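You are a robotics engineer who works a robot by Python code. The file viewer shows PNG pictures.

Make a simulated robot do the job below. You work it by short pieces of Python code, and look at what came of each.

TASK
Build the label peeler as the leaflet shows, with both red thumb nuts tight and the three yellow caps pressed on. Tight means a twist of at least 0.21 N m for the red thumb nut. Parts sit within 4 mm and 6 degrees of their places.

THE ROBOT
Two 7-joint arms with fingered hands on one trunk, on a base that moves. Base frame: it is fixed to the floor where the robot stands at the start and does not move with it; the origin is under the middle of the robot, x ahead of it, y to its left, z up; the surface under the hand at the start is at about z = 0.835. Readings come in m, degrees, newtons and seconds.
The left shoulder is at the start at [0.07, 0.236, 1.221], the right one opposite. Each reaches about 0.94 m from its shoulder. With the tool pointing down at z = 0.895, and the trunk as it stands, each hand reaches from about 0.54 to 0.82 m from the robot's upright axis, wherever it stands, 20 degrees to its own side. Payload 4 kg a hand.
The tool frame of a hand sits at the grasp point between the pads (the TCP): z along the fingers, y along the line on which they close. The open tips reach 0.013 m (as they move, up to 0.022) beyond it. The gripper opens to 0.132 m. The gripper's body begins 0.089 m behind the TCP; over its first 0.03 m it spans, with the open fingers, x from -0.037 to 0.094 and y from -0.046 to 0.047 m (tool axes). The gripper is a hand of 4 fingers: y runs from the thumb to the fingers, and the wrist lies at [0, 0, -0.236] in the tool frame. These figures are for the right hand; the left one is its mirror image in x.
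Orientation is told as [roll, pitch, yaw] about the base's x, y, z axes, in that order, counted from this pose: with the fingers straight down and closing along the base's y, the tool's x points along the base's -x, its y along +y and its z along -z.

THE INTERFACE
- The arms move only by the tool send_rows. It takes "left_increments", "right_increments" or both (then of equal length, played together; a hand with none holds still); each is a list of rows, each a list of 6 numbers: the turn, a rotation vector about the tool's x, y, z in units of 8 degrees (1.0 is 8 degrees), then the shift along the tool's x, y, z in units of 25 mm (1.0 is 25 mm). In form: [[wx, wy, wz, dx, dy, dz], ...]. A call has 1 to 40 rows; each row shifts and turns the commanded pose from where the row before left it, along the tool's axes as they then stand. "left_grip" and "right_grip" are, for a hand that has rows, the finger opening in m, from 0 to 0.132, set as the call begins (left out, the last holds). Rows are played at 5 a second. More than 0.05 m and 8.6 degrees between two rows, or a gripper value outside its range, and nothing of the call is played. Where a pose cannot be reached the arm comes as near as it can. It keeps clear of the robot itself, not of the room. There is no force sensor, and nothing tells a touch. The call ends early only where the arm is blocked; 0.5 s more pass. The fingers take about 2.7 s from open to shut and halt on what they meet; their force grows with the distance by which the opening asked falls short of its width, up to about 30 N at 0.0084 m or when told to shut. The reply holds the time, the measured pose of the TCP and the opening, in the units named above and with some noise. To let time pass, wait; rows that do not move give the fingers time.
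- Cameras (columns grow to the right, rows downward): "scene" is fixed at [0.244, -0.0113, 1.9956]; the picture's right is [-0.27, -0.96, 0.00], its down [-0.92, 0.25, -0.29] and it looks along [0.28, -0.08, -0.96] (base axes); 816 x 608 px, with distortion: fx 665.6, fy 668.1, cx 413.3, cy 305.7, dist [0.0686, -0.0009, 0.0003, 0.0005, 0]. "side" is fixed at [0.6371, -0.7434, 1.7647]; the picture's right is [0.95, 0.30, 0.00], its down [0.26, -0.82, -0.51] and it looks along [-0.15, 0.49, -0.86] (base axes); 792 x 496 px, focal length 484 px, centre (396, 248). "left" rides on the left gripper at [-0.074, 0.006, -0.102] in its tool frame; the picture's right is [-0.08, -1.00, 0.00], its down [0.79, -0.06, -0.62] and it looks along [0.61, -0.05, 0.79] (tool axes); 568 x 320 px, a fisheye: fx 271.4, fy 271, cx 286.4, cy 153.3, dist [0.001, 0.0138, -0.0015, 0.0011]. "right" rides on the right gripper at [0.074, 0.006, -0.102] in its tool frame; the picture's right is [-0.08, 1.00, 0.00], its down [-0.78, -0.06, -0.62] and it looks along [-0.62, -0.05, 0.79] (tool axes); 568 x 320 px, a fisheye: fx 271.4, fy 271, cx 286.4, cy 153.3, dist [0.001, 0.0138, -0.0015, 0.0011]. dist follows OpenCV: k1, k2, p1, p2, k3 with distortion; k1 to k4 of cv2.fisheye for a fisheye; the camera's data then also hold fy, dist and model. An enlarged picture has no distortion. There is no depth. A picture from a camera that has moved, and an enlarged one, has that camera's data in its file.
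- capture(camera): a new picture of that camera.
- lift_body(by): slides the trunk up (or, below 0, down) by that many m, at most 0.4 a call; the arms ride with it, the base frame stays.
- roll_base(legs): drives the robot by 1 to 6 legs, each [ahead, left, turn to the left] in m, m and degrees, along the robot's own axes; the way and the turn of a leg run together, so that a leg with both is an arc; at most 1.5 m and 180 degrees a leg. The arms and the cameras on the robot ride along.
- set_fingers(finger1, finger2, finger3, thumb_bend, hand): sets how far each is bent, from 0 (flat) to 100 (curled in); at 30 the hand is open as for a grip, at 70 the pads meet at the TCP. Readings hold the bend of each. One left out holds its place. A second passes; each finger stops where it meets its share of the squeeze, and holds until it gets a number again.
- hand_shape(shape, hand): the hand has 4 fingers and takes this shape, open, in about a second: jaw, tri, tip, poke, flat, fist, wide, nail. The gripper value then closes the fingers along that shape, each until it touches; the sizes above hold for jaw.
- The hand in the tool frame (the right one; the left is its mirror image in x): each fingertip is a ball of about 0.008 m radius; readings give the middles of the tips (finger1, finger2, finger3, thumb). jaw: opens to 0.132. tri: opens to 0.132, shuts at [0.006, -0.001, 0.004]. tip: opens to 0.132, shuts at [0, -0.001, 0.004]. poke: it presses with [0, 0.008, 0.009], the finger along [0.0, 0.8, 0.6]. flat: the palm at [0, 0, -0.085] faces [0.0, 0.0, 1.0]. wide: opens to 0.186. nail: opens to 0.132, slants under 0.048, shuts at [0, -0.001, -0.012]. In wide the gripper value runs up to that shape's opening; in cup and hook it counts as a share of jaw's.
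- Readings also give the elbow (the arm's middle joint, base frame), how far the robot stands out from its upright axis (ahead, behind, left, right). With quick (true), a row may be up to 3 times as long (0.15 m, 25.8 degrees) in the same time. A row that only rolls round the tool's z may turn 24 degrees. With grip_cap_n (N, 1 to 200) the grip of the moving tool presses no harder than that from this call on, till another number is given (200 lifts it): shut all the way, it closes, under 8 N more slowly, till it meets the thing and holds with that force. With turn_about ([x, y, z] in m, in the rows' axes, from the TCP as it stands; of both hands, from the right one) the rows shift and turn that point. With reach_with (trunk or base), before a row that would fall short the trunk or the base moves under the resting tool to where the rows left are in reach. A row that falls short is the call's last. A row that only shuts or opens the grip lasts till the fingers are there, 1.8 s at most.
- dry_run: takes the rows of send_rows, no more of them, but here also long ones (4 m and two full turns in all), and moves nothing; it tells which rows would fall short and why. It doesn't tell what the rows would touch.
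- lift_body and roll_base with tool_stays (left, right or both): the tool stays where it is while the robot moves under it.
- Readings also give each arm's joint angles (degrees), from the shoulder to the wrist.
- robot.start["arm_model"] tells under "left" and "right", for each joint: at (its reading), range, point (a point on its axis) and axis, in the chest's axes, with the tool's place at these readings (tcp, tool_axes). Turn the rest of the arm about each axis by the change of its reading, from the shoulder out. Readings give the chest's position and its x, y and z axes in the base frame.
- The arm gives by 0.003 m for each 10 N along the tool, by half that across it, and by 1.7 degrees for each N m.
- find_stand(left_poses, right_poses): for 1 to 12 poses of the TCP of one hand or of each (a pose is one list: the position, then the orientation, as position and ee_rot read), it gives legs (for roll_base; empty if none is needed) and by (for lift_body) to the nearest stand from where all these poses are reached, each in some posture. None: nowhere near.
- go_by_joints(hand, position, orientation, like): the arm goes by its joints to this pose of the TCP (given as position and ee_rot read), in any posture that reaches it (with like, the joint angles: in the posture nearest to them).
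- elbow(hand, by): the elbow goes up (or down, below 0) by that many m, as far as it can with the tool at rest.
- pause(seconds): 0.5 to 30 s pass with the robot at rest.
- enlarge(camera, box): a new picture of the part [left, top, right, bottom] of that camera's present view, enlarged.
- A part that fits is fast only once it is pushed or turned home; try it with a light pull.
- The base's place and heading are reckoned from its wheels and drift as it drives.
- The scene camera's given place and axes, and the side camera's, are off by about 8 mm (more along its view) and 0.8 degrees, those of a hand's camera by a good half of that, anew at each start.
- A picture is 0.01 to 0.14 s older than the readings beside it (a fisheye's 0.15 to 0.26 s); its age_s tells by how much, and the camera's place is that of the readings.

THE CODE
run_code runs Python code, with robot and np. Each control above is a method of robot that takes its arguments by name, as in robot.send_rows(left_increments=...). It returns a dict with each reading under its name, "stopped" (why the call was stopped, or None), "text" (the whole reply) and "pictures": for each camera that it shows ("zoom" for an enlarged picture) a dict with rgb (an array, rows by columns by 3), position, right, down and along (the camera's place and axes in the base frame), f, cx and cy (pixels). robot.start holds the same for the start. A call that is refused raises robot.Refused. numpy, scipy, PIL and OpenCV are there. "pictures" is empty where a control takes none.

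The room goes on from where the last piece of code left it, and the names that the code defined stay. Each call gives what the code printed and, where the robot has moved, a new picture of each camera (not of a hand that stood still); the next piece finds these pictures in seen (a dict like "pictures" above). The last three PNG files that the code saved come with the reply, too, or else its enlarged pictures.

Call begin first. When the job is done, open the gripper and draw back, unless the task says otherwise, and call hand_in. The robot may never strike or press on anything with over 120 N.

Request:
begin()

```text
The code runs in /workdir/runs/start0.
t: 0.0
left_position: [0.4815, -0.0616, 1.1014]
left_ee_rot: [0.0, 0.1, 0.1]
left_finger_gap: 0.1319
left_shape: jaw
left_bend: [30.0, 30.0, 30.0, 30.0]
left_fingertips: [[-0.0225, 0.0736, 0.0052], [-0.0001, 0.0739, 0.0054], [0.0232, 0.0739, 0.0054], [0.0001, -0.0757, 0.0044]]
left_joint angles: [133.5, -0.8, -111.9, 89.5, -67.7, 43.6, -89.5]
left_elbow: [0.33, 0.2004, 1.4537]
right_position: [0.472, -0.5074, 1.1512]
right_ee_rot: [0.2, 0.1, -0.1]
right_finger_gap: 0.1321
right_shape: jaw
right_bend: [30.0, 30.0, 30.0, 30.0]
right_fingertips: [[0.0238, 0.0742, 0.0061], [0.0009, 0.0742, 0.005], [-0.0228, 0.0742, 0.005], [0.0005, -0.0754, 0.0043]]
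right_joint angles: [-16.8, 136.5, 12.7, 88.4, -80.4, 44.2, 14.9]
right_elbow: [0.1723, -0.4703, 1.4565]
trunk travel left (down, up): [-0.7, 0.24]
robot x, y, heading: [0.002, -0.0043, 0.1]
stands out: [0.582, 0.288, 0.299, 0.594]
chest position: [0.0044, -0.0019, 1.2199]
chest axes: [[1.0, 0.0, -0.0032], [0.0, 1.0, 0.0019], [0.0032, -0.0019, 1.0]]
at 0 s; pictures: scene, right, left, side
```

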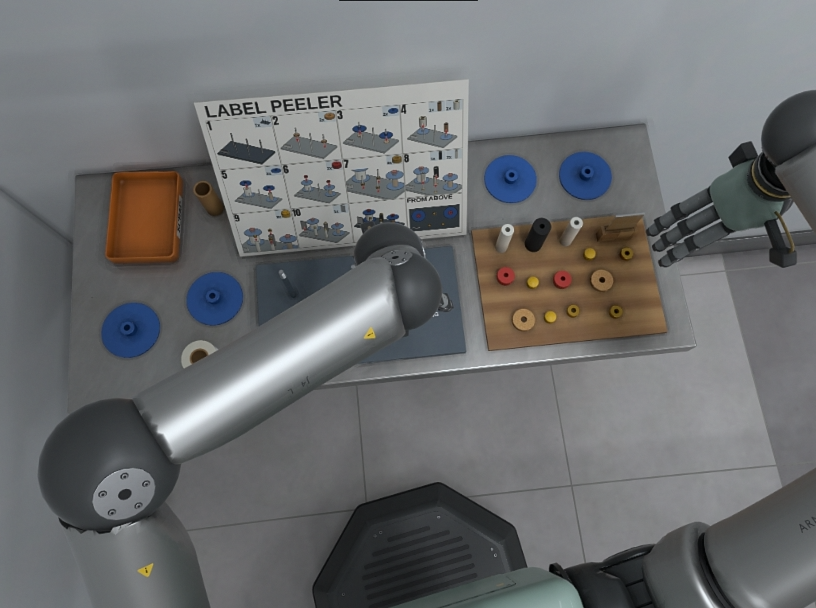

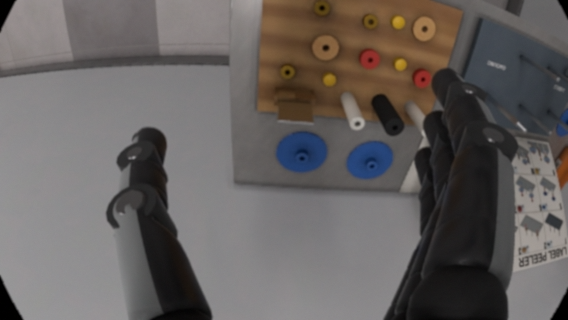

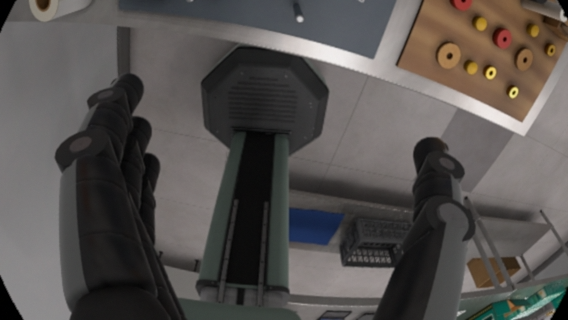

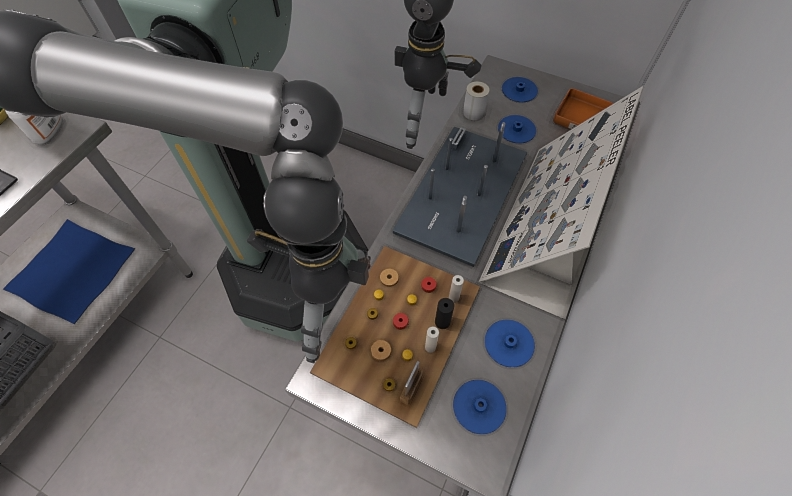

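```python
import time
from PIL import Image
def save(p,name):
    Image.fromarray(np.asarray(p['rgb']).astype(np.uint8)).save(name)
r=robot.enlarge(camera='scene',box=[190,75,480,265])
print(r['text']); print(r['pictures']['zoom']['rgb'].shape)
print(robot.start.keys())
print(robot.start['arm_model'])
```

```text
2.83 times; it has an f, cx and cy of its own
(606, 816, 3)
dict_keys(['stopped', 'text', 't', 'left_position', 'left_ee_rot', 'left_finger_gap', 'left_shape', 'left_bend', 'left_fingertips', 'left_joint angles', 'left_elbow', 'right_position', 'right_ee_rot', 'right_finger_gap', 'right_shape', 'right_bend', 'right_fingertips', 'right_joint angles', 'right_elbow', 'trunk travel left (down, up)', 'robot x, y, heading', 'stands out', 'chest position', 'chest axes', 'pictures', 'arm_model'])
{'left': {'at': [133.53, -0.81, -111.92, 89.52, -67.67, 43.59, -89.46], 'range': [[-66.0, 170.0], [-23.0, 147.0], [-147.0, 147.0], [2.0, 144.0], [-84.0, 84.0], [-115.0, 115.0], [-172.0, 172.0]], 'point': [[0.0661, 0.1645, 0.0002], [0.0661, 0.2378, 0.0], [0.1414, 0.2365, 0.0721], [0.325, 0.2042, 0.2314], [0.4189, -0.056, 0.1771], [0.4733, -0.0567, 0.1206], [0.4736, -0.0568, 0.0656]], 'axis': [[0.0, -1.0, 0.0019], [-0.6911, 0.0014, 0.7228], [-0.7227, 0.0129, -0.691], [0.6449, 0.372, -0.6676], [-0.7206, 0.005, -0.6933], [0.0095, 1.0, -0.0026], [-0.0054, 0.0026, 1.0]], 'slides': [False, False, False, False, False, False, False], 'tcp': [0.4746, -0.0573, -0.1158], 'tool_axes': [[-1.0, 0.0, -0.0054], [0.0, 1.0, -0.0026], [0.0054, -0.0026, -1.0]]}, 'right': {'at': [-16.79, 136.47, 12.7, 88.42, -80.4, 44.16, 14.86], 'range': [[-66.0, 170.0], [-23.0, 147.0], [-147.0, 147.0], [2.0, 144.0], [-84.0, 84.0], [-115.0, 115.0], [-172.0, 172.0]], 'point': [[0.0661, -0.16, 0.0008], [0.0661, -0.2332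, 0.0009], [0.0877, -0.3049, 0.0735], [0.1688, -0.467, 0.2385], [0.45, -0.4495, 0.2283], [0.4643, -0.5025, 0.1722], [0.4646, -0.5026, 0.1172]], 'axis': [[0.0, -1.0, 0.0019], [-0.9583, 0.0005, 0.2858], [0.2072, -0.6875, 0.696], [-0.0186, 0.7086, 0.7054], [0.1801, -0.6916, 0.6995], [0.9666, 0.2563, 0.0046], [0.0054, -0.0027, -1.0]], 'slides': [False, False, False, False, False, False, False], 'tcp': [0.4656, -0.5031, -0.0641], 'tool_axes': [[-1.0, 0.0001, -0.0054], [0.0001, 1.0, -0.0027], [0.0054, -0.0027, -1.0]]}}
at 0 s; pictures: 002_zoom.png
```

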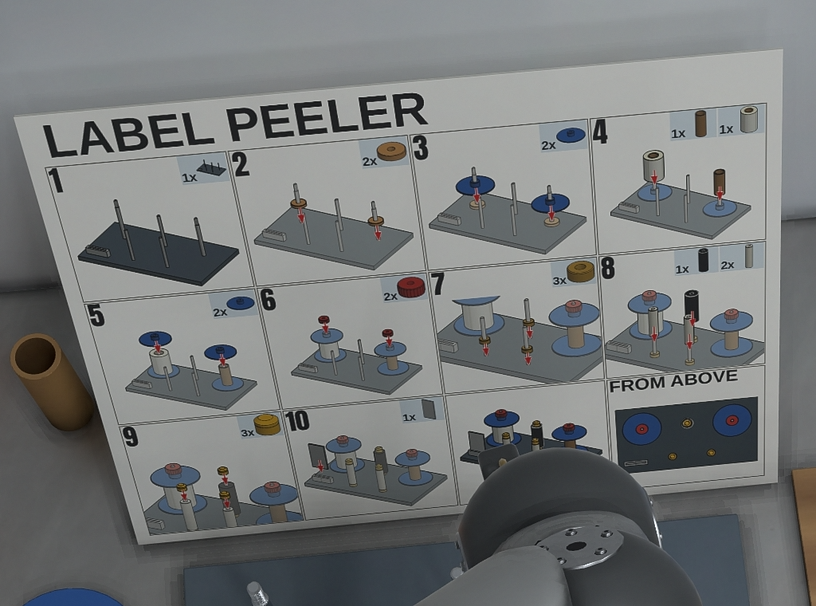

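```python
for i,b in enumerate([[200,105,345,213],[330,95,475,203],[205,160,345,262]]):
    r=robot.enlarge(camera='scene',box=b)
    save(r['pictures']['zoom'],f'z{i}.png')
```

```text
at 0 s; pictures: z0.png, z1.png, z2.png
```

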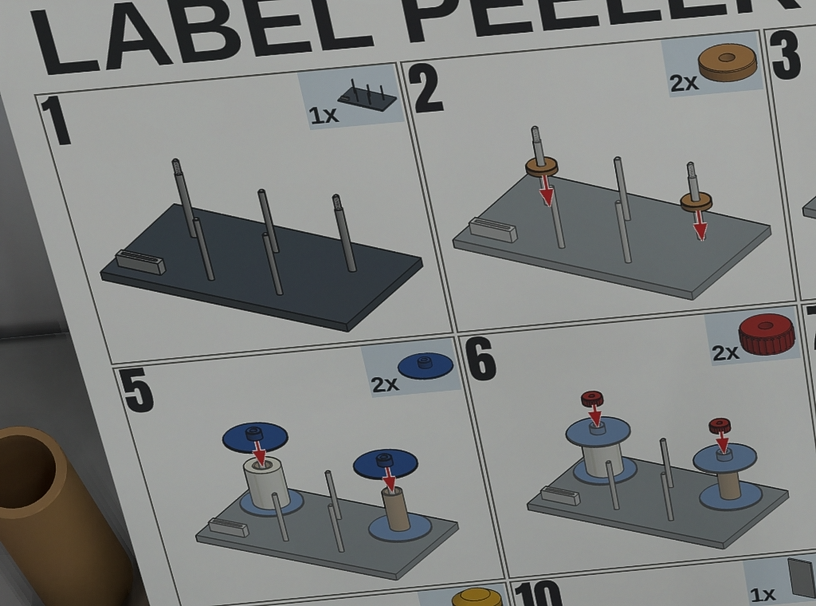

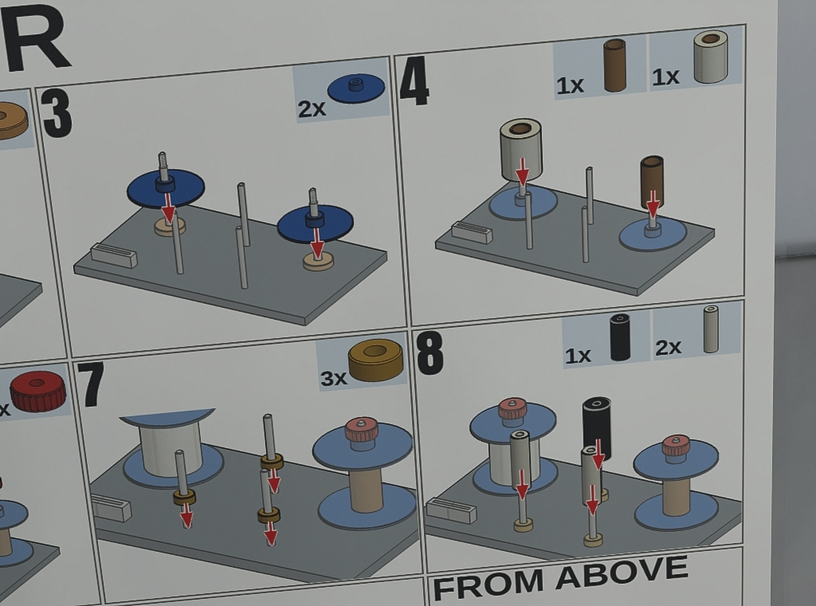

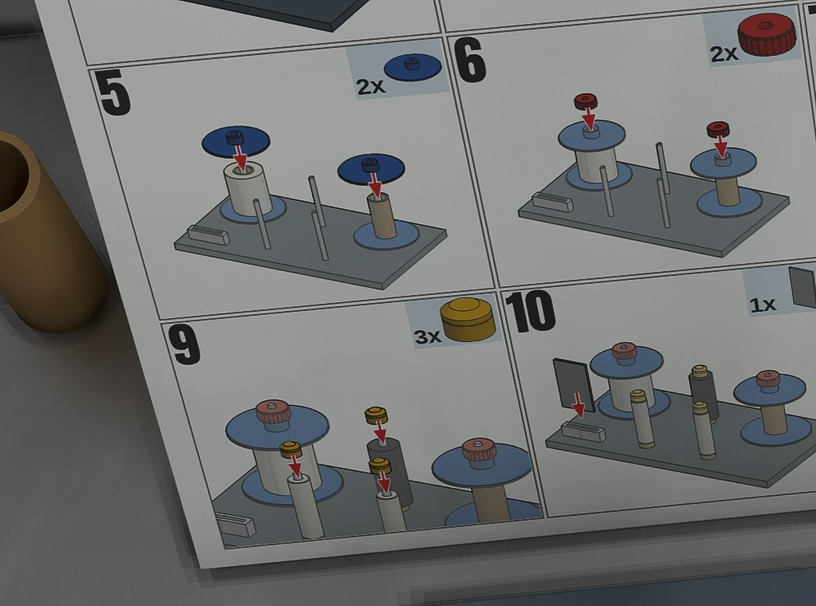

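```python
r=robot.enlarge(camera='scene',box=[465,140,685,360]); save(r['pictures']['zoom'],'z0.png')
r=robot.enlarge(camera='side',box=[300,235,550,445]); save(r['pictures']['zoom'],'z1.png')
r=robot.enlarge(camera='side',box=[380,65,630,275]); save(r['pictures']['zoom'],'z2.png')
print({k:(v if k!='rgb' else v.shape) for k,v in r['pictures']['zoom'].items()})
for c,p in robot.start['pictures'].items(): print(c,{k:(v if k!='rgb' else v.shape) for k,v in p.items()})
```

```text
{'position': array([ 0.6371, -0.7434,  1.7647]), 'right': array([0.9547, 0.2977, 0.    ]), 'down': array([ 0.256 , -0.8208, -0.5106]), 'along': array([-0.152 ,  0.4875, -0.8598]), 'f': 1143.6, 'cx': 138.6, 'cy': 432.2, 'age_s': 0.11, 'rgb': (496, 792, 3)}
scene {'position': array([ 0.244 , -0.0113,  1.9956]), 'right': array([-0.2658, -0.964 ,  0.    ]), 'down': array([-0.9223,  0.2543, -0.291 ]), 'along': array([ 0.2805, -0.0773, -0.9567]), 'f': 665.6, 'cx': 413.3, 'cy': 305.7, 'fy': 668.1, 'dist': array([ 0.0686, -0.0009,  0.0003,  0.0005,  0.    ]), 'model': 'radial', 'age_s': 0.101, 'rgb': (608, 816, 3)}
right {'position': array([ 0.3979, -0.5019,  1.2525]), 'right': array([7.71e-02, 9.97e-01, 8.00e-04]), 'down': array([ 0.7856, -0.0613,  0.6157]), 'along': array([ 0.6139, -0.0469, -0.788 ]), 'f': 271.4, 'cx': 286.4, 'cy': 153.3, 'fy': 271.0, 'dist': array([ 0.001 ,  0.0138, -0.0015,  0.0011]), 'model': 'fisheye', 'age_s': 0.247, 'rgb': (320, 568, 3)}
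left {'position': array([ 0.5557, -0.0552,  1.2031]), 'right': array([ 0.0773, -0.997 , -0.0026]), 'down': array([-0.784 , -0.0623,  0.6176]), 'along': array([-0.6159, -0.0458, -0.7865]), 'f': 271.4, 'cx': 286.4, 'cy': 153.3, 'fy': 271.0, 'dist': array([ 0.001 ,  0.0138, -0.0015,  0.0011]), 'model': 'fisheye', 'age_s': 0.192, 'rgb': (320, 568, 3)}
side {'position': array([ 0.6371, -0.7434,  1.7647]), 'right': array([0.9547, 0.2977, 0.    ]), 'down': array([ 0.256 , -0.8208, -0.5106]), 'along': array([-0.152 ,  0.4875, -0.8598]), 'f': 484.2, 'cx': 396.0, 'cy': 248.0, 'age_s': 0.11, 'rgb': (496, 792, 3)}
at 0 s; pictures: z0.png, z1.png, z2.png
```

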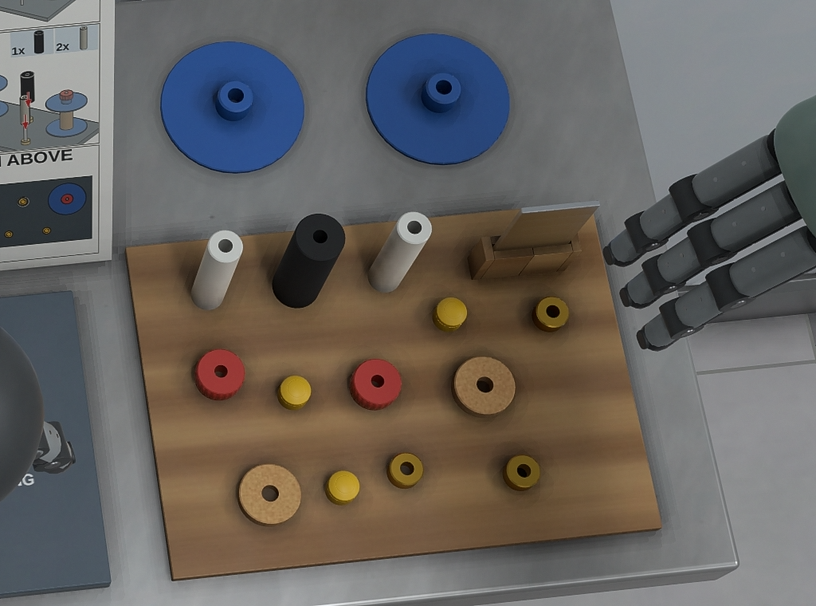

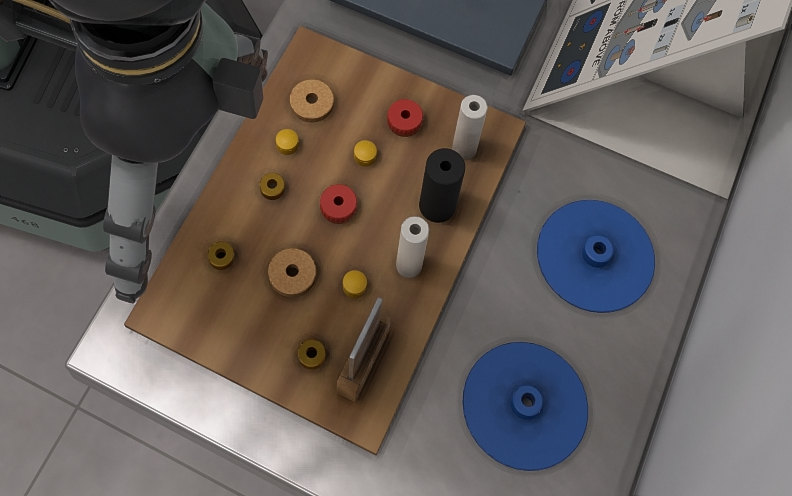

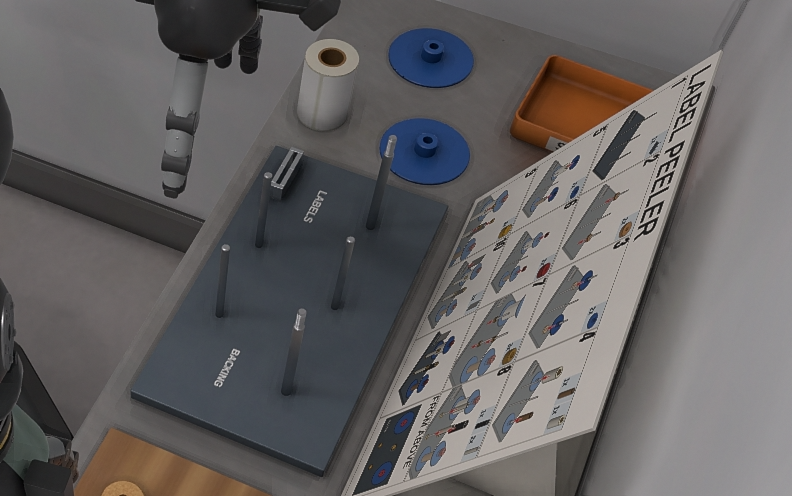

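```python
import cv2, json
from scipy.spatial.transform import Rotation as Rot
from scipy.optimize import least_squares
np.set_printoptions(precision=4,suppress=True,linewidth=160)
R0=np.diag([-1.,1,-1])
def rpy2R(rpy): return Rot.from_euler('xyz',rpy,degrees=True).as_matrix()@R0
def R2rpy(R): return Rot.from_matrix(R@R0.T).as_euler('xyz',degrees=True)
def ray(p,u,v):
    f=p['f']; fy=p.get('fy',f)
    K=np.array([[f,0,p['cx']],[0,fy,p['cy']],[0,0,1.]])
    pt=np.array([[[u,v]]],float)
    m=p.get('model')
    if m=='fisheye': xy=cv2.fisheye.undistortPoints(pt,K,np.array(p['dist'],float))[0,0]
    elif m=='radial': xy=cv2.undistortPoints(pt,K,np.array(p['dist'],float))[0,0]
    else: xy=np.array([(u-p['cx'])/f,(v-p['cy'])/fy])
    d=xy[0]*np.array(p['right'])+xy[1]*np.array(p['down'])+np.array(p['along'])
    return np.array(p['position'],float),d/np.linalg.norm(d)
def onz(p,u,v,z):
    o,d=ray(p,u,v); return o+d*(z-o[2])/d[2]
def proj(p,X):
    X=np.atleast_2d(np.array(X,float))-np.array(p['position'])
    c=np.stack([X@p['right'],X@p['down'],X@p['along']],1)
    f=p['f']; fy=p.get('fy',f); m=p.get('model')
    K=np.array([[f,0,p['cx']],[0,fy,p['cy']],[0,0,1.]])
    if m=='fisheye':
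        r=np.hypot(c[:,0],c[:,1]); th=np.arctan2(r,c[:,2]); k=p['dist']
        td=th*(1+k[0]*th**2+k[1]*th**4+k[2]*th**6+k[3]*th**8)
        s=td/np.maximum(r,1e-12)
        uv=np.stack([f*c[:,0]*s+p['cx'],fy*c[:,1]*s+p['cy']],1)
    elif m=='radial':
        uv=cv2.projectPoints(c,np.zeros(3),np.zeros(3),K,np.array(p['dist'],float))[0][:,0]
    else: uv=np.stack([f*c[:,0]/c[:,2]+p['cx'],fy*c[:,1]/c[:,2]+p['cy']],1)
    return uv[0] if len(uv)==1 else uv
def tri(rays):
    A=np.zeros((3,3));b=np.zeros(3)
    for o,d in rays:
        M=np.eye(3)-np.outer(d,d);A+=M;b+=M@o
    X=np.linalg.solve(A,b)
    return X,[round(float(np.linalg.norm(np.cross(X-o,d))),4) for o,d in rays]
S=robot.start['pictures']['scene'];D=robot.start['pictures']['side']
pairs={'corkA':((523.7,319.5),(389,276.5)),'corkB':((601.5,280),(381,349.5)),'redA':((506,274.7),(428.5,284)),'redB':((563,278.5),(401,320)),
'discR1':((511,175),(511,340)),'discR2':((586,171.5),(481,404)),'discL1':((212,296),(518,126)),'discL2':((127.5,328),(520.5,86)),'roll':((199,355),(476.5,89)),
'postL':((281,272),(502,123)),'whiteA':((508,229),(458,280)),'black':((542,225),(446,305)),'whiteB':((576,221.5),(433,332))}
for k,(a,b) in pairs.items(): print(k,tri([ray(S,*a),ray(D,*b)]))
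for k,uv in {'tableFR':(695,346),'tableBR':(647,124),'tableBL':(76,175),'tableFL':(70,400),'leafBL':(240,256),'leafBR':(467,236),'core':(214,207),'wallL':(0,190)}.items(): print(k,onz(S,*uv,0.82))
```

```text
corkA (array([ 0.4922, -0.2916,  0.8521]), [0.0113, 0.0113])
corkB (array([ 0.5258, -0.4491,  0.8527]), [0.0108, 0.0108])
redA (array([ 0.5781, -0.2857,  0.8574]), [0.0123, 0.0123])
redB (array([ 0.5454, -0.3813,  0.8587]), [0.0105, 0.0105])
discR1 (array([ 0.7655, -0.3545,  0.8553]), [0.0123, 0.0123])
discR2 (array([ 0.7349, -0.493 ,  0.8552]), [0.012, 0.012])
discL1 (array([0.6799, 0.2339, 0.847 ]), [0.0148, 0.0148])
discL2 (array([0.66  , 0.385 , 0.8485]), [0.015, 0.015])
roll (array([0.556 , 0.2554, 0.919 ]), [0.0166, 0.0166])
postL (array([0.6392, 0.0918, 0.9799]), [0.0141, 0.0141])
whiteA (array([ 0.6352, -0.2965,  0.9295]), [0.0116, 0.0116])
black (array([ 0.6262, -0.355 ,  0.9308]), [0.0117, 0.0117])
whiteB (array([ 0.6169, -0.4137,  0.9303]), [0.0117, 0.0117])
tableFR [ 0.3823 -0.5725  0.82  ]
tableBR [ 0.8274 -0.6529  0.82  ]
tableBL [1.0139 0.45   0.82  ]
tableFL [0.5829 0.5149 0.82  ]
leafBL [0.7691 0.182  0.82  ]
leafBR [ 0.6947 -0.2416  0.82  ]
core [0.8805 0.21   0.82  ]
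wallL [1.0175 0.5887 0.82  ]
at 0 s; pictures: none, as the robot has not moved
```

```python
for uv in [(310,135),(415,172),(460,490)]: print(onz(D,*uv,0.0))
for uv in [(690,255),(810,248)]: print(onz(S,*uv,0.0))
ST={'last':robot.start}
def upd(r):
    if 'left_position' in r: ST['last']=r
    return r
def pose(h,r=None):
    r=r or ST['last']
    return np.array(r[h+'_position'],float),rpy2R(r[h+'_ee_rot'])
def mkrows(p0,Ra,p1,Rb,step=0.03,astep=7.5,nmin=1):
    rv=Rot.from_matrix(Ra.T@Rb).as_rotvec()
    n=int(max(nmin,np.ceil(np.linalg.norm(p1-p0)/step-1e-9),np.ceil(np.degrees(np.linalg.norm(rv))/astep-1e-9)))
    rows=[];R=Ra.copy()
    for i in range(n):
        d=R.T@((p1-p0)/n)
        rows.append(list(np.degrees(rv/n)/8)+list(d/0.025))
        R=R@Rot.from_rotvec(rv/n).as_matrix()
    return [[float(x) for x in r] for r in rows]
def dry(h,p,rpy):
    p0,Ra=pose(h)
    rows=mkrows(p0,Ra,np.array(p,float),rpy2R(rpy),step=0.04,astep=8)
    if len(rows)>40: rows=mkrows(p0,Ra,np.array(p,float),rpy2R(rpy),step=0.1,astep=20)
    return robot.dry_run(**{h+'_increments':rows})['text']
print(dry('left',[0.35,0.40,1.15],[0,0,0]))
print(dry('left',[0.35,0.40,1.15],[0,0,60]))
print(dry('left',[0.35,0.40,1.15],[0,0,120]))
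```

```text
[-0.2714  0.7486  0.    ]
[0.2869 0.6781 0.    ]
[ 0.7988 -0.5588  0.    ]
[ 0.7575 -1.0619  0.    ]
[ 0.6802 -1.4235  0.    ]
left hand would fall short: row 11, 12, 13 (row 11: joint 1, 5 at its end (1 is at the shoulder); short by 0.007 m and 0.0 degrees; another posture of the arm reaches the last pose; with reach_with the robot looks for a place from which the rows are in reach)
left fingertips at the last pose, as now bent (base frame): [[0.373, 0.475, 1.145], [0.35, 0.475, 1.145], [0.327, 0.475, 1.145], [0.349, 0.325, 1.146]]
left hand would fall short: row 11, 12, 13 (row 11: joint 1, 5 at its end (1 is at the shoulder); short by 0.007 m and 1.0 degrees; another posture of the arm reaches the last pose; with reach_with the robot looks for a place from which the rows are in reach)
left fingertips at the last pose, as now bent (base frame): [[0.297, 0.459, 1.145], [0.285, 0.439, 1.145], [0.274, 0.419, 1.145], [0.415, 0.364, 1.146]]
left hand would fall short: row 13, 14, 15 (row 13: joint 1, 5 at its end (1 is at the shoulder); short by 0.016 m and 4.0 degrees; another posture of the arm reaches the last pose; with reach_with the robot looks for a place from which the rows are in reach)
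left fingertips at the last pose, as now bent (base frame): [[0.274, 0.385, 1.144], [0.285, 0.365, 1.144], [0.297, 0.345, 1.144], [0.415, 0.44, 1.146]]
at 0 s; pictures: scene, side
```

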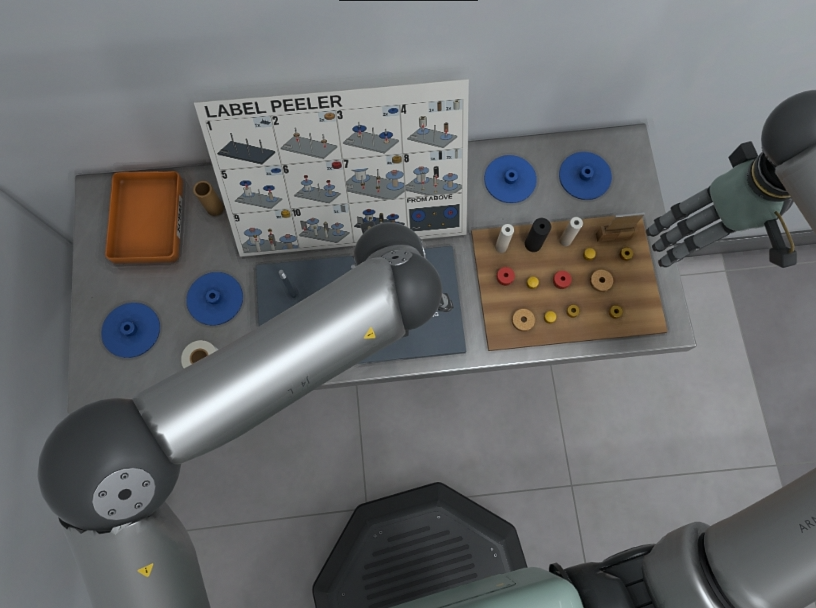

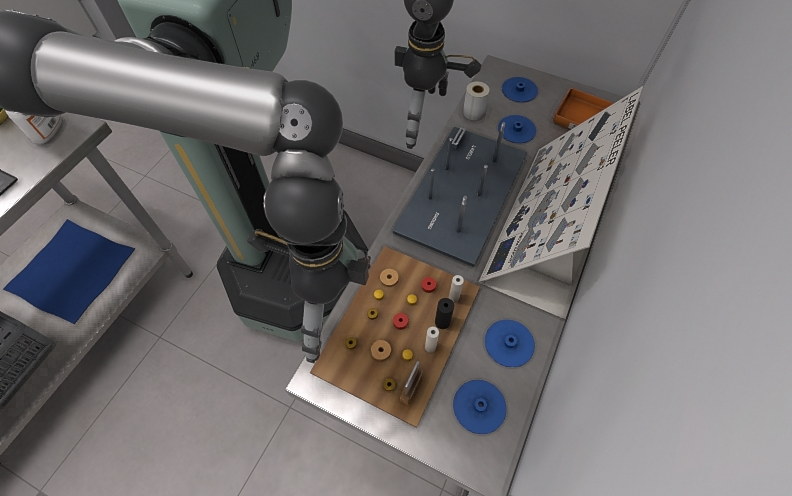

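```python
AM=robot.start['arm_model']
def fk(h,q,r=None,full=False):
    r=r or ST['last']; m=AM[h]
    T=np.eye(4); pts=[]
    for i in range(7):
        a=np.array(m['axis'][i]);a=a/np.linalg.norm(a);p=np.array(m['point'][i])
        pts.append(T[:3,:3]@p+T[:3,3])
        Rj=Rot.from_rotvec(a*np.radians(q[i]-m['at'][i])).as_matrix()
        Tj=np.eye(4);Tj[:3,:3]=Rj;Tj[:3,3]=p-Rj@p
        T=T@Tj
    C=np.array(r['chest axes']).T;c=np.array(r['chest position'])
    P=C@(T[:3,:3]@np.array(m['tcp'])+T[:3,3])+c
    R=C@T[:3,:3]@np.array(m['tool_axes']).T
    if full: return P,R,np.array(pts)@C.T+c
    return P,R
CMD={h:pose(h) for h in ('left','right')}
def brief(r,h):
    print(h,'t',r['t'],'p',r[h+'_position'],'rpy',r[h+'_ee_rot'],'gap',r[h+'_finger_gap'],'q',r[h+'_joint angles'],'elb',r[h+'_elbow'],'STOP:'+str(r['stopped']) if r['stopped'] else '')
def send(h,rows,grip=None,**kw):
    a={h+'_increments':rows}
    if grip is not None: a[h+'_grip']=float(grip)
    r=upd(robot.send_rows(**a,**kw)); return r
def mv(h,p=None,rpy=None,R=None,grip=None,step=0.03,astep=7.5,nmin=1,hold=0,quiet=False,base='cmd',**kw):
    p0,Ra=CMD[h] if base=='cmd' else pose(h)
    p1=p0.copy() if p is None else np.array(p,float)
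    Rb=R if R is not None else (Ra if rpy is None else rpy2R(rpy))
    rows=mkrows(p0,Ra,p1,Rb,step,astep,nmin)+[[0.]*6]*hold
    for i in range(0,len(rows),40):
        r=send(h,rows[i:i+40],grip,**kw)
        if r['stopped']: break
    CMD[h]=(p1,Rb)
    if r['stopped']: CMD[h]=pose(h); print('STOPPED',r['text'][:600])
    if not quiet: brief(r,h)
    return r
r=mv('left',[0.52,0.22,1.15],[0,0,0])
print(r['text'])
print(fk('left',r['left_joint angles'],full=True))
```

```text
left t 2.6 p [0.5208, 0.2188, 1.1525] rpy [0.0, 0.1, 0.1] gap 0.1319 q [145.9, 28.7, -131.1, 98.4, -75.8, 45.1, -122.5] elb [0.2642, 0.3815, 1.4716] 
t: 2.6
left_position: [0.5208, 0.2188, 1.1525]
left_ee_rot: [0.0, 0.1, 0.1]
left_finger_gap: 0.1319
left_shape: jaw
left_bend: [30.0, 30.0, 30.0, 30.0]
left_fingertips: [[-0.0225, 0.0736, 0.0052], [-0.0001, 0.0739, 0.0054], [0.0232, 0.0739, 0.0054], [0.0001, -0.0757, 0.0044]]
left_joint angles: [145.9, 28.7, -131.1, 98.4, -75.8, 45.1, -122.5]
left_elbow: [0.2642, 0.3815, 1.4716]
right_position: [0.4721, -0.5075, 1.151]
right_ee_rot: [0.2, 0.1, -0.1]
right_finger_gap: 0.1321
right_shape: jaw
right_bend: [30.0, 30.0, 30.0, 30.0]
right_fingertips: [[0.0238, 0.0742, 0.0061], [0.0009, 0.0742, 0.005], [-0.0228, 0.0742, 0.005], [0.0005, -0.0754, 0.0043]]
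right_joint angles: [-16.9, 136.4, 12.6, 88.2, -80.3, 44.2, 14.7]
right_elbow: [0.1727, -0.4715, 1.458]
left joints allow a turn about the tool's z of: [50.0, -290.0]
trunk travel left (down, up): [-0.7, 0.24]
robot x, y, heading: [0.002, -0.0043, 0.1]
stands out: [0.621, 0.288, 0.463, 0.594]
chest position: [0.0032, -0.0008, 1.2208]
chest axes: [[1.0, 0.0, -0.0032], [0.0, 1.0, 0.0012], [0.0032, -0.0012, 1.0]]
(array([0.516 , 0.2223, 1.1527]), array([[-1.    , -0.0002, -0.0004],
       [-0.0002,  1.    ,  0.0006],
       [ 0.0004,  0.0006, -1.    ]]), array([[0.0693, 0.1637, 1.221 ],
       [0.0693, 0.237 , 1.2209],
       [0.1205, 0.2872, 1.2966],
       [0.2636, 0.3833, 1.471 ],
       [0.4693, 0.1923, 1.4445],
       [0.5161, 0.2222, 1.3891],
       [0.5161, 0.2222, 1.3341]]))
at 3 s; pictures: scene, left, side
```

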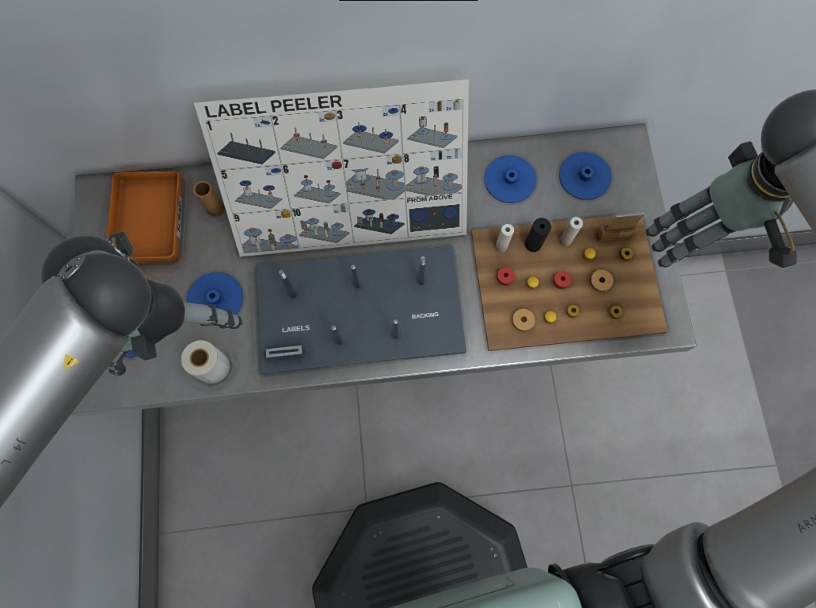

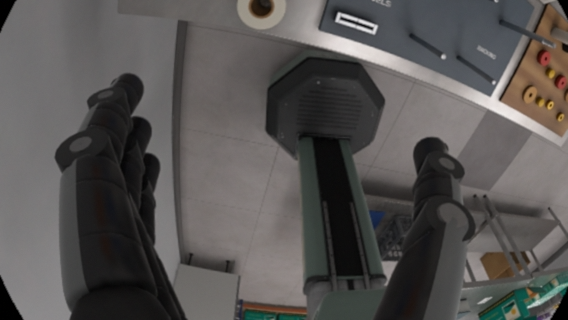

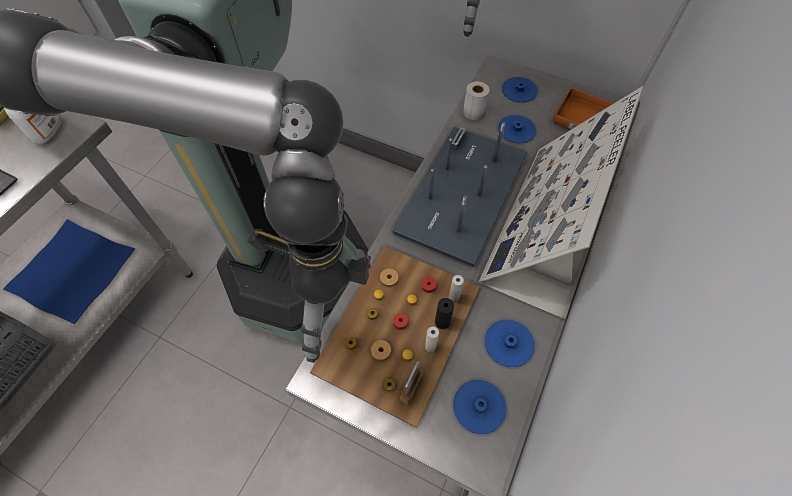

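```python
for i,b in enumerate([[340,170,470,250],[250,240,475,385],[90,165,260,390]]):
    r=robot.enlarge(camera='scene',box=b)
    save(r['pictures']['zoom'],f'z{i}.png')
```

```text
at 3 s; pictures: z0.png, z1.png, z2.png
```

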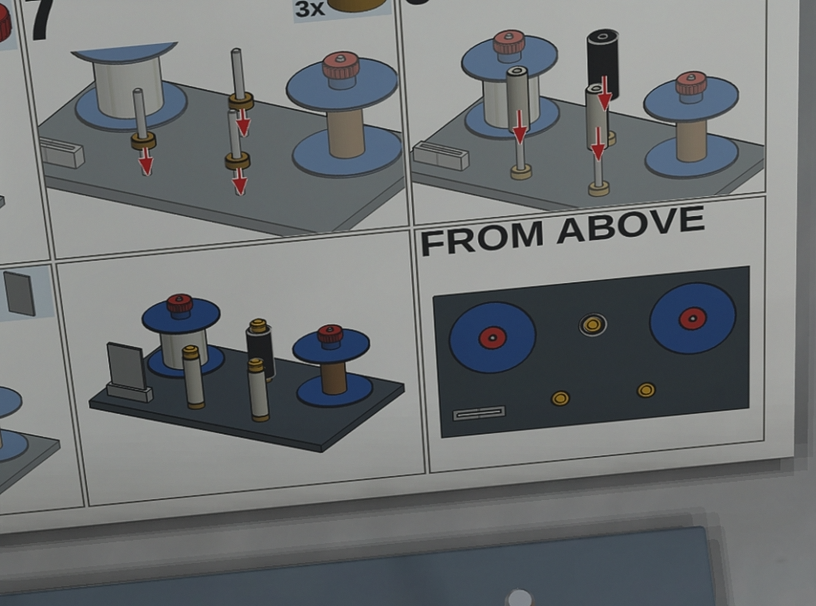

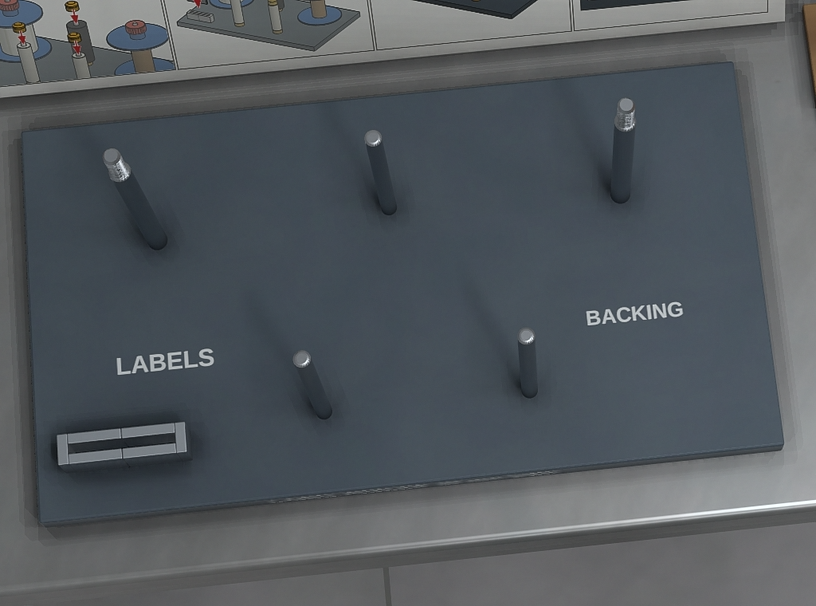

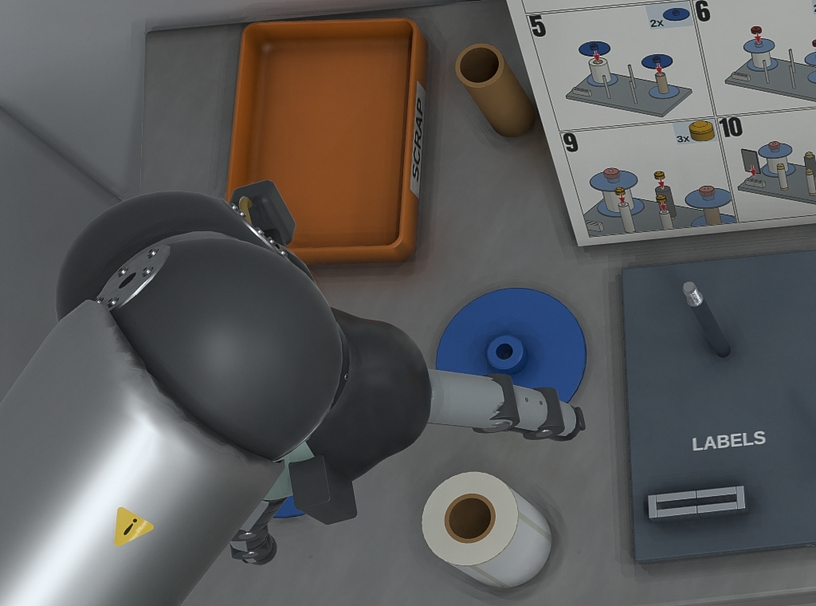

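```python
r=mv('right',[0.46,-0.36,1.05],[0,0,0])
for i in range(3):
    r=upd(robot.pause(seconds=0.5)); brief(r,'right')
print(fk('right',r['right_joint angles'])[0], r['chest position'])
r=robot.enlarge(camera='right',box=[200,20,400,140]); p=r['pictures']['zoom']; print(r['text'],{k:(v if k!='rgb' else v.shape) for k,v in p.items()})
r=robot.capture(camera='right'); p=r['pictures']['right']; print(r.keys(),r['text'],{k:(v if k!='rgb' else v.shape) for k,v in p.items()})
```

```text
right t 5.0 p [0.4608, -0.3582, 1.0518] rpy [0.2, 0.1, -0.1] gap 0.1321 q [-24.9, 132.4, 26.9, 115.4, -67.3, 31.5, 51.2] elb [0.1983, -0.4814, 1.4329] 
right t 5.5 p [0.4607, -0.3582, 1.0518] rpy [0.2, 0.1, -0.1] gap 0.1321 q [-24.9, 132.5, 26.9, 115.4, -67.3, 31.5, 51.2] elb [0.1983, -0.4814, 1.4329] 
right t 6.0 p [0.4607, -0.3583, 1.0518] rpy [0.2, 0.1, -0.1] gap 0.1321 q [-24.9, 132.5, 26.9, 115.4, -67.3, 31.5, 51.2] elb [0.1983, -0.4814, 1.4329] 
right t 6.5 p [0.4607, -0.3583, 1.0518] rpy [0.2, 0.1, -0.1] gap 0.1321 q [-24.9, 132.5, 26.9, 115.4, -67.3, 31.5, 51.2] elb [0.1983, -0.4814, 1.4329] 
[ 0.4573 -0.3581  1.0534] [0.0036, -0.0018, 1.221]
2.47 times; it has an f, cx and cy of its own {'position': array([ 0.3869, -0.3533,  1.1523]), 'right': array([0.0774, 0.997 , 0.0015]), 'down': array([ 0.7865, -0.062 ,  0.6145]), 'along': array([ 0.6127, -0.0464, -0.789 ]), 'f': 671.0, 'cx': 241.2, 'cy': 492.3, 'age_s': 0.236, 'rgb': (568, 568, 3)}
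dict_keys(['stopped', 'text', 'taken', 'pictures']) taken {'position': array([ 0.3869, -0.3533,  1.1523]), 'right': array([0.0774, 0.997 , 0.0015]), 'down': array([ 0.7865, -0.062 ,  0.6145]), 'along': array([ 0.6127, -0.0464, -0.789 ]), 'f': 271.4, 'cx': 286.4, 'cy': 153.3, 'fy': 271.0, 'dist': array([ 0.001 ,  0.0138, -0.0015,  0.0011]), 'model': 'fisheye', 'age_s': 0.236, 'rgb': (320, 568, 3)}
at 7 s; pictures: scene, right, side, 022_zoom.png
```

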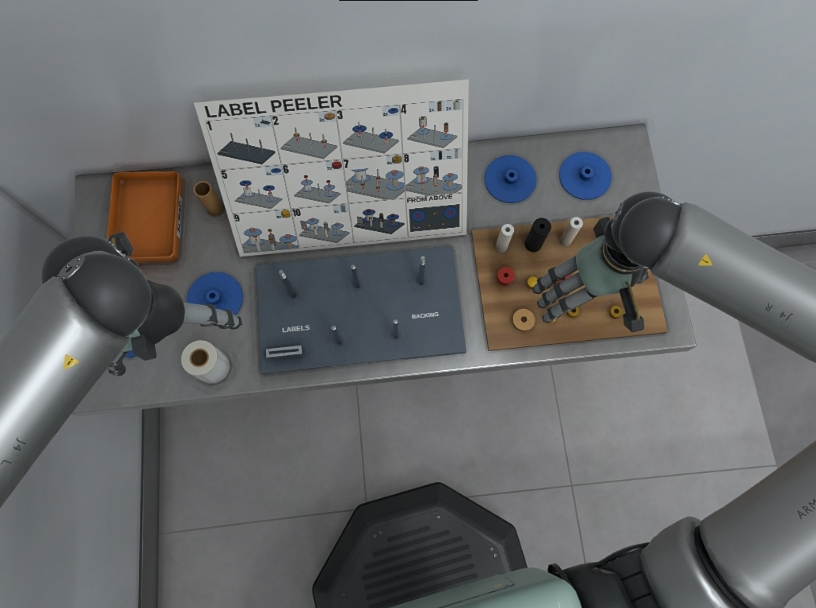

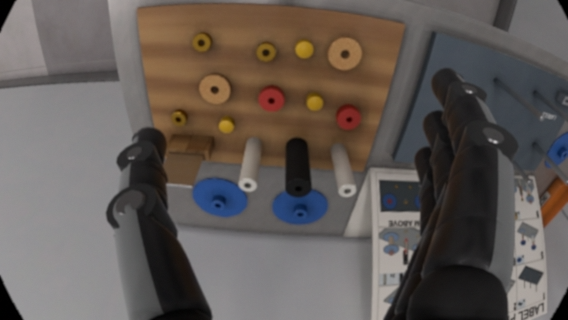

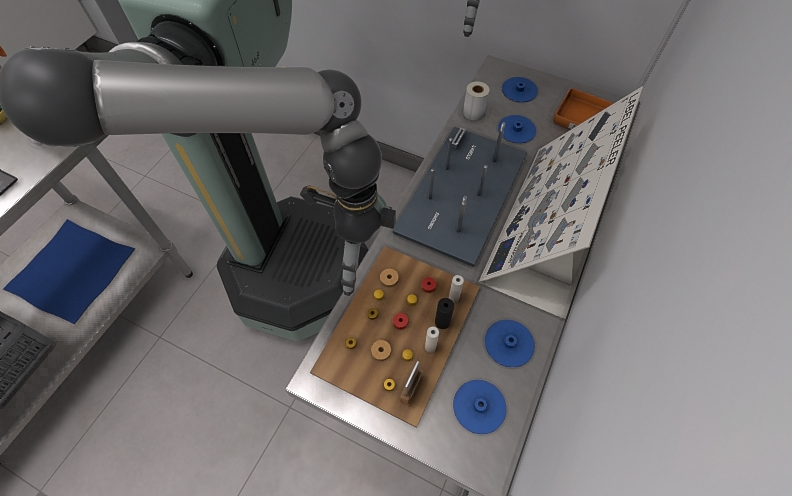

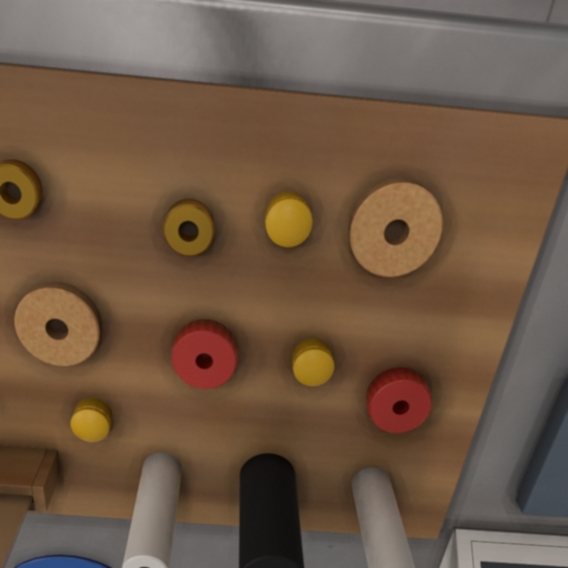

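```python
def delta(h,dp,dR=None,**kw):
    p0,Ra=pose(h)
    Rb=Ra if dR is None else dR@Ra
    return send(h,mkrows(p0,Ra,p0+np.array(dp),Rb),**kw)
for i in range(3):
    r=send('right',[[0.]*6]); brief(r,'right')
tgt=np.array([0.46,-0.36,1.05])
for i in range(3):
    p0,Ra=pose('right')
    r=send('right',mkrows(p0,Ra,tgt,rpy2R([0,0,0]))); brief(r,'right')
for i in range(4):
    r=delta('right',[0.0005,0,0]); brief(r,'right')
for i in range(4):
    r=delta('right',[-0.0005,0,0]); brief(r,'right')
```

```text
right t 6.8 p [0.4607, -0.3583, 1.0518] rpy [0.2, 0.1, -0.1] gap 0.1321 q [-24.9, 132.5, 26.9, 115.4, -67.3, 31.5, 51.2] elb [0.1983, -0.4814, 1.4329] 
right t 7.1 p [0.4607, -0.3583, 1.0518] rpy [0.2, 0.1, -0.1] gap 0.1321 q [-24.9, 132.5, 26.9, 115.4, -67.3, 31.5, 51.2] elb [0.1983, -0.4814, 1.4329] 
right t 7.4 p [0.4607, -0.3583, 1.0518] rpy [0.2, 0.1, -0.1] gap 0.1321 q [-24.9, 132.5, 26.9, 115.4, -67.3, 31.5, 51.2] elb [0.1983, -0.4814, 1.4329] 
right t 7.9 p [0.4604, -0.362, 1.0497] rpy [-0.6, -0.2, 0.0] gap 0.1321 q [-24.7, 132.3, 26.7, 116.0, -67.3, 30.6, 51.4] elb [0.1952, -0.4856, 1.4323] 
right t 8.4 p [0.4588, -0.3583, 1.0503] rpy [0.0, -0.4, 0.0] gap 0.1321 q [-24.5, 132.0, 26.8, 116.1, -67.2, 30.9, 51.5] elb [0.197, -0.4859, 1.4323] 
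right t 9.1 p [0.4613, -0.36, 1.049] rpy [0.2, 0.3, 0.0] gap 0.1321 q [-24.9, 132.3, 26.6, 115.3, -67.2, 31.4, 50.9] elb [0.1978, -0.4832, 1.4322] 
right t 9.6 p [0.4603, -0.361, 1.0481] rpy [0.2, 0.3, 0.0] gap 0.1321 q [-25.1, 132.3, 26.6, 115.2, -67.1, 31.3, 50.8] elb [0.1977, -0.4821, 1.4311] 
right t 9.9 p [0.4603, -0.3611, 1.0481] rpy [0.2, 0.3, 0.0] gap 0.1321 q [-25.1, 132.3, 26.5, 115.2, -67.1, 31.3, 50.8] elb [0.1977, -0.4821, 1.4311] 
right t 10.4 p [0.4617, -0.3607, 1.0493] rpy [0.2, 0.3, 0.0] gap 0.1321 q [-25.0, 132.3, 26.5, 115.1, -67.2, 31.5, 50.6] elb [0.1984, -0.4835, 1.4315] 
right t 10.8 p [0.4629, -0.3606, 1.0491] rpy [0.2, 0.3, 0.0] gap 0.1321 q [-25.2, 132.4, 26.6, 115.1, -67.1, 31.4, 50.8] elb [0.1989, -0.4806, 1.4292] 
right t 11.1 p [0.463, -0.3606, 1.0491] rpy [0.2, 0.3, 0.0] gap 0.1321 q [-25.2, 132.4, 26.6, 115.1, -67.1, 31.4, 50.8] elb [0.1989, -0.4806, 1.4292] 
right t 11.5 p [0.4613, -0.3616, 1.0488] rpy [0.2, 0.3, 0.0] gap 0.1321 q [-25.1, 132.3, 26.6, 115.2, -67.1, 31.4, 50.8] elb [0.1976, -0.4846, 1.4289] 
right t 11.9 p [0.4605, -0.3605, 1.0478] rpy [0.2, 0.3, 0.0] gap 0.1321 q [-25.0, 132.2, 26.5, 115.3, -67.2, 31.3, 50.8] elb [0.1964, -0.4813, 1.4325] 
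right t 12.3 p [0.4591, -0.3614, 1.0487] rpy [0.2, 0.3, 0.0] gap 0.1321 q [-24.8, 132.1, 26.5, 115.5, -67.2, 31.3, 50.9] elb [0.1981, -0.4864, 1.4288]
at 12 s; pictures: scene, side
```

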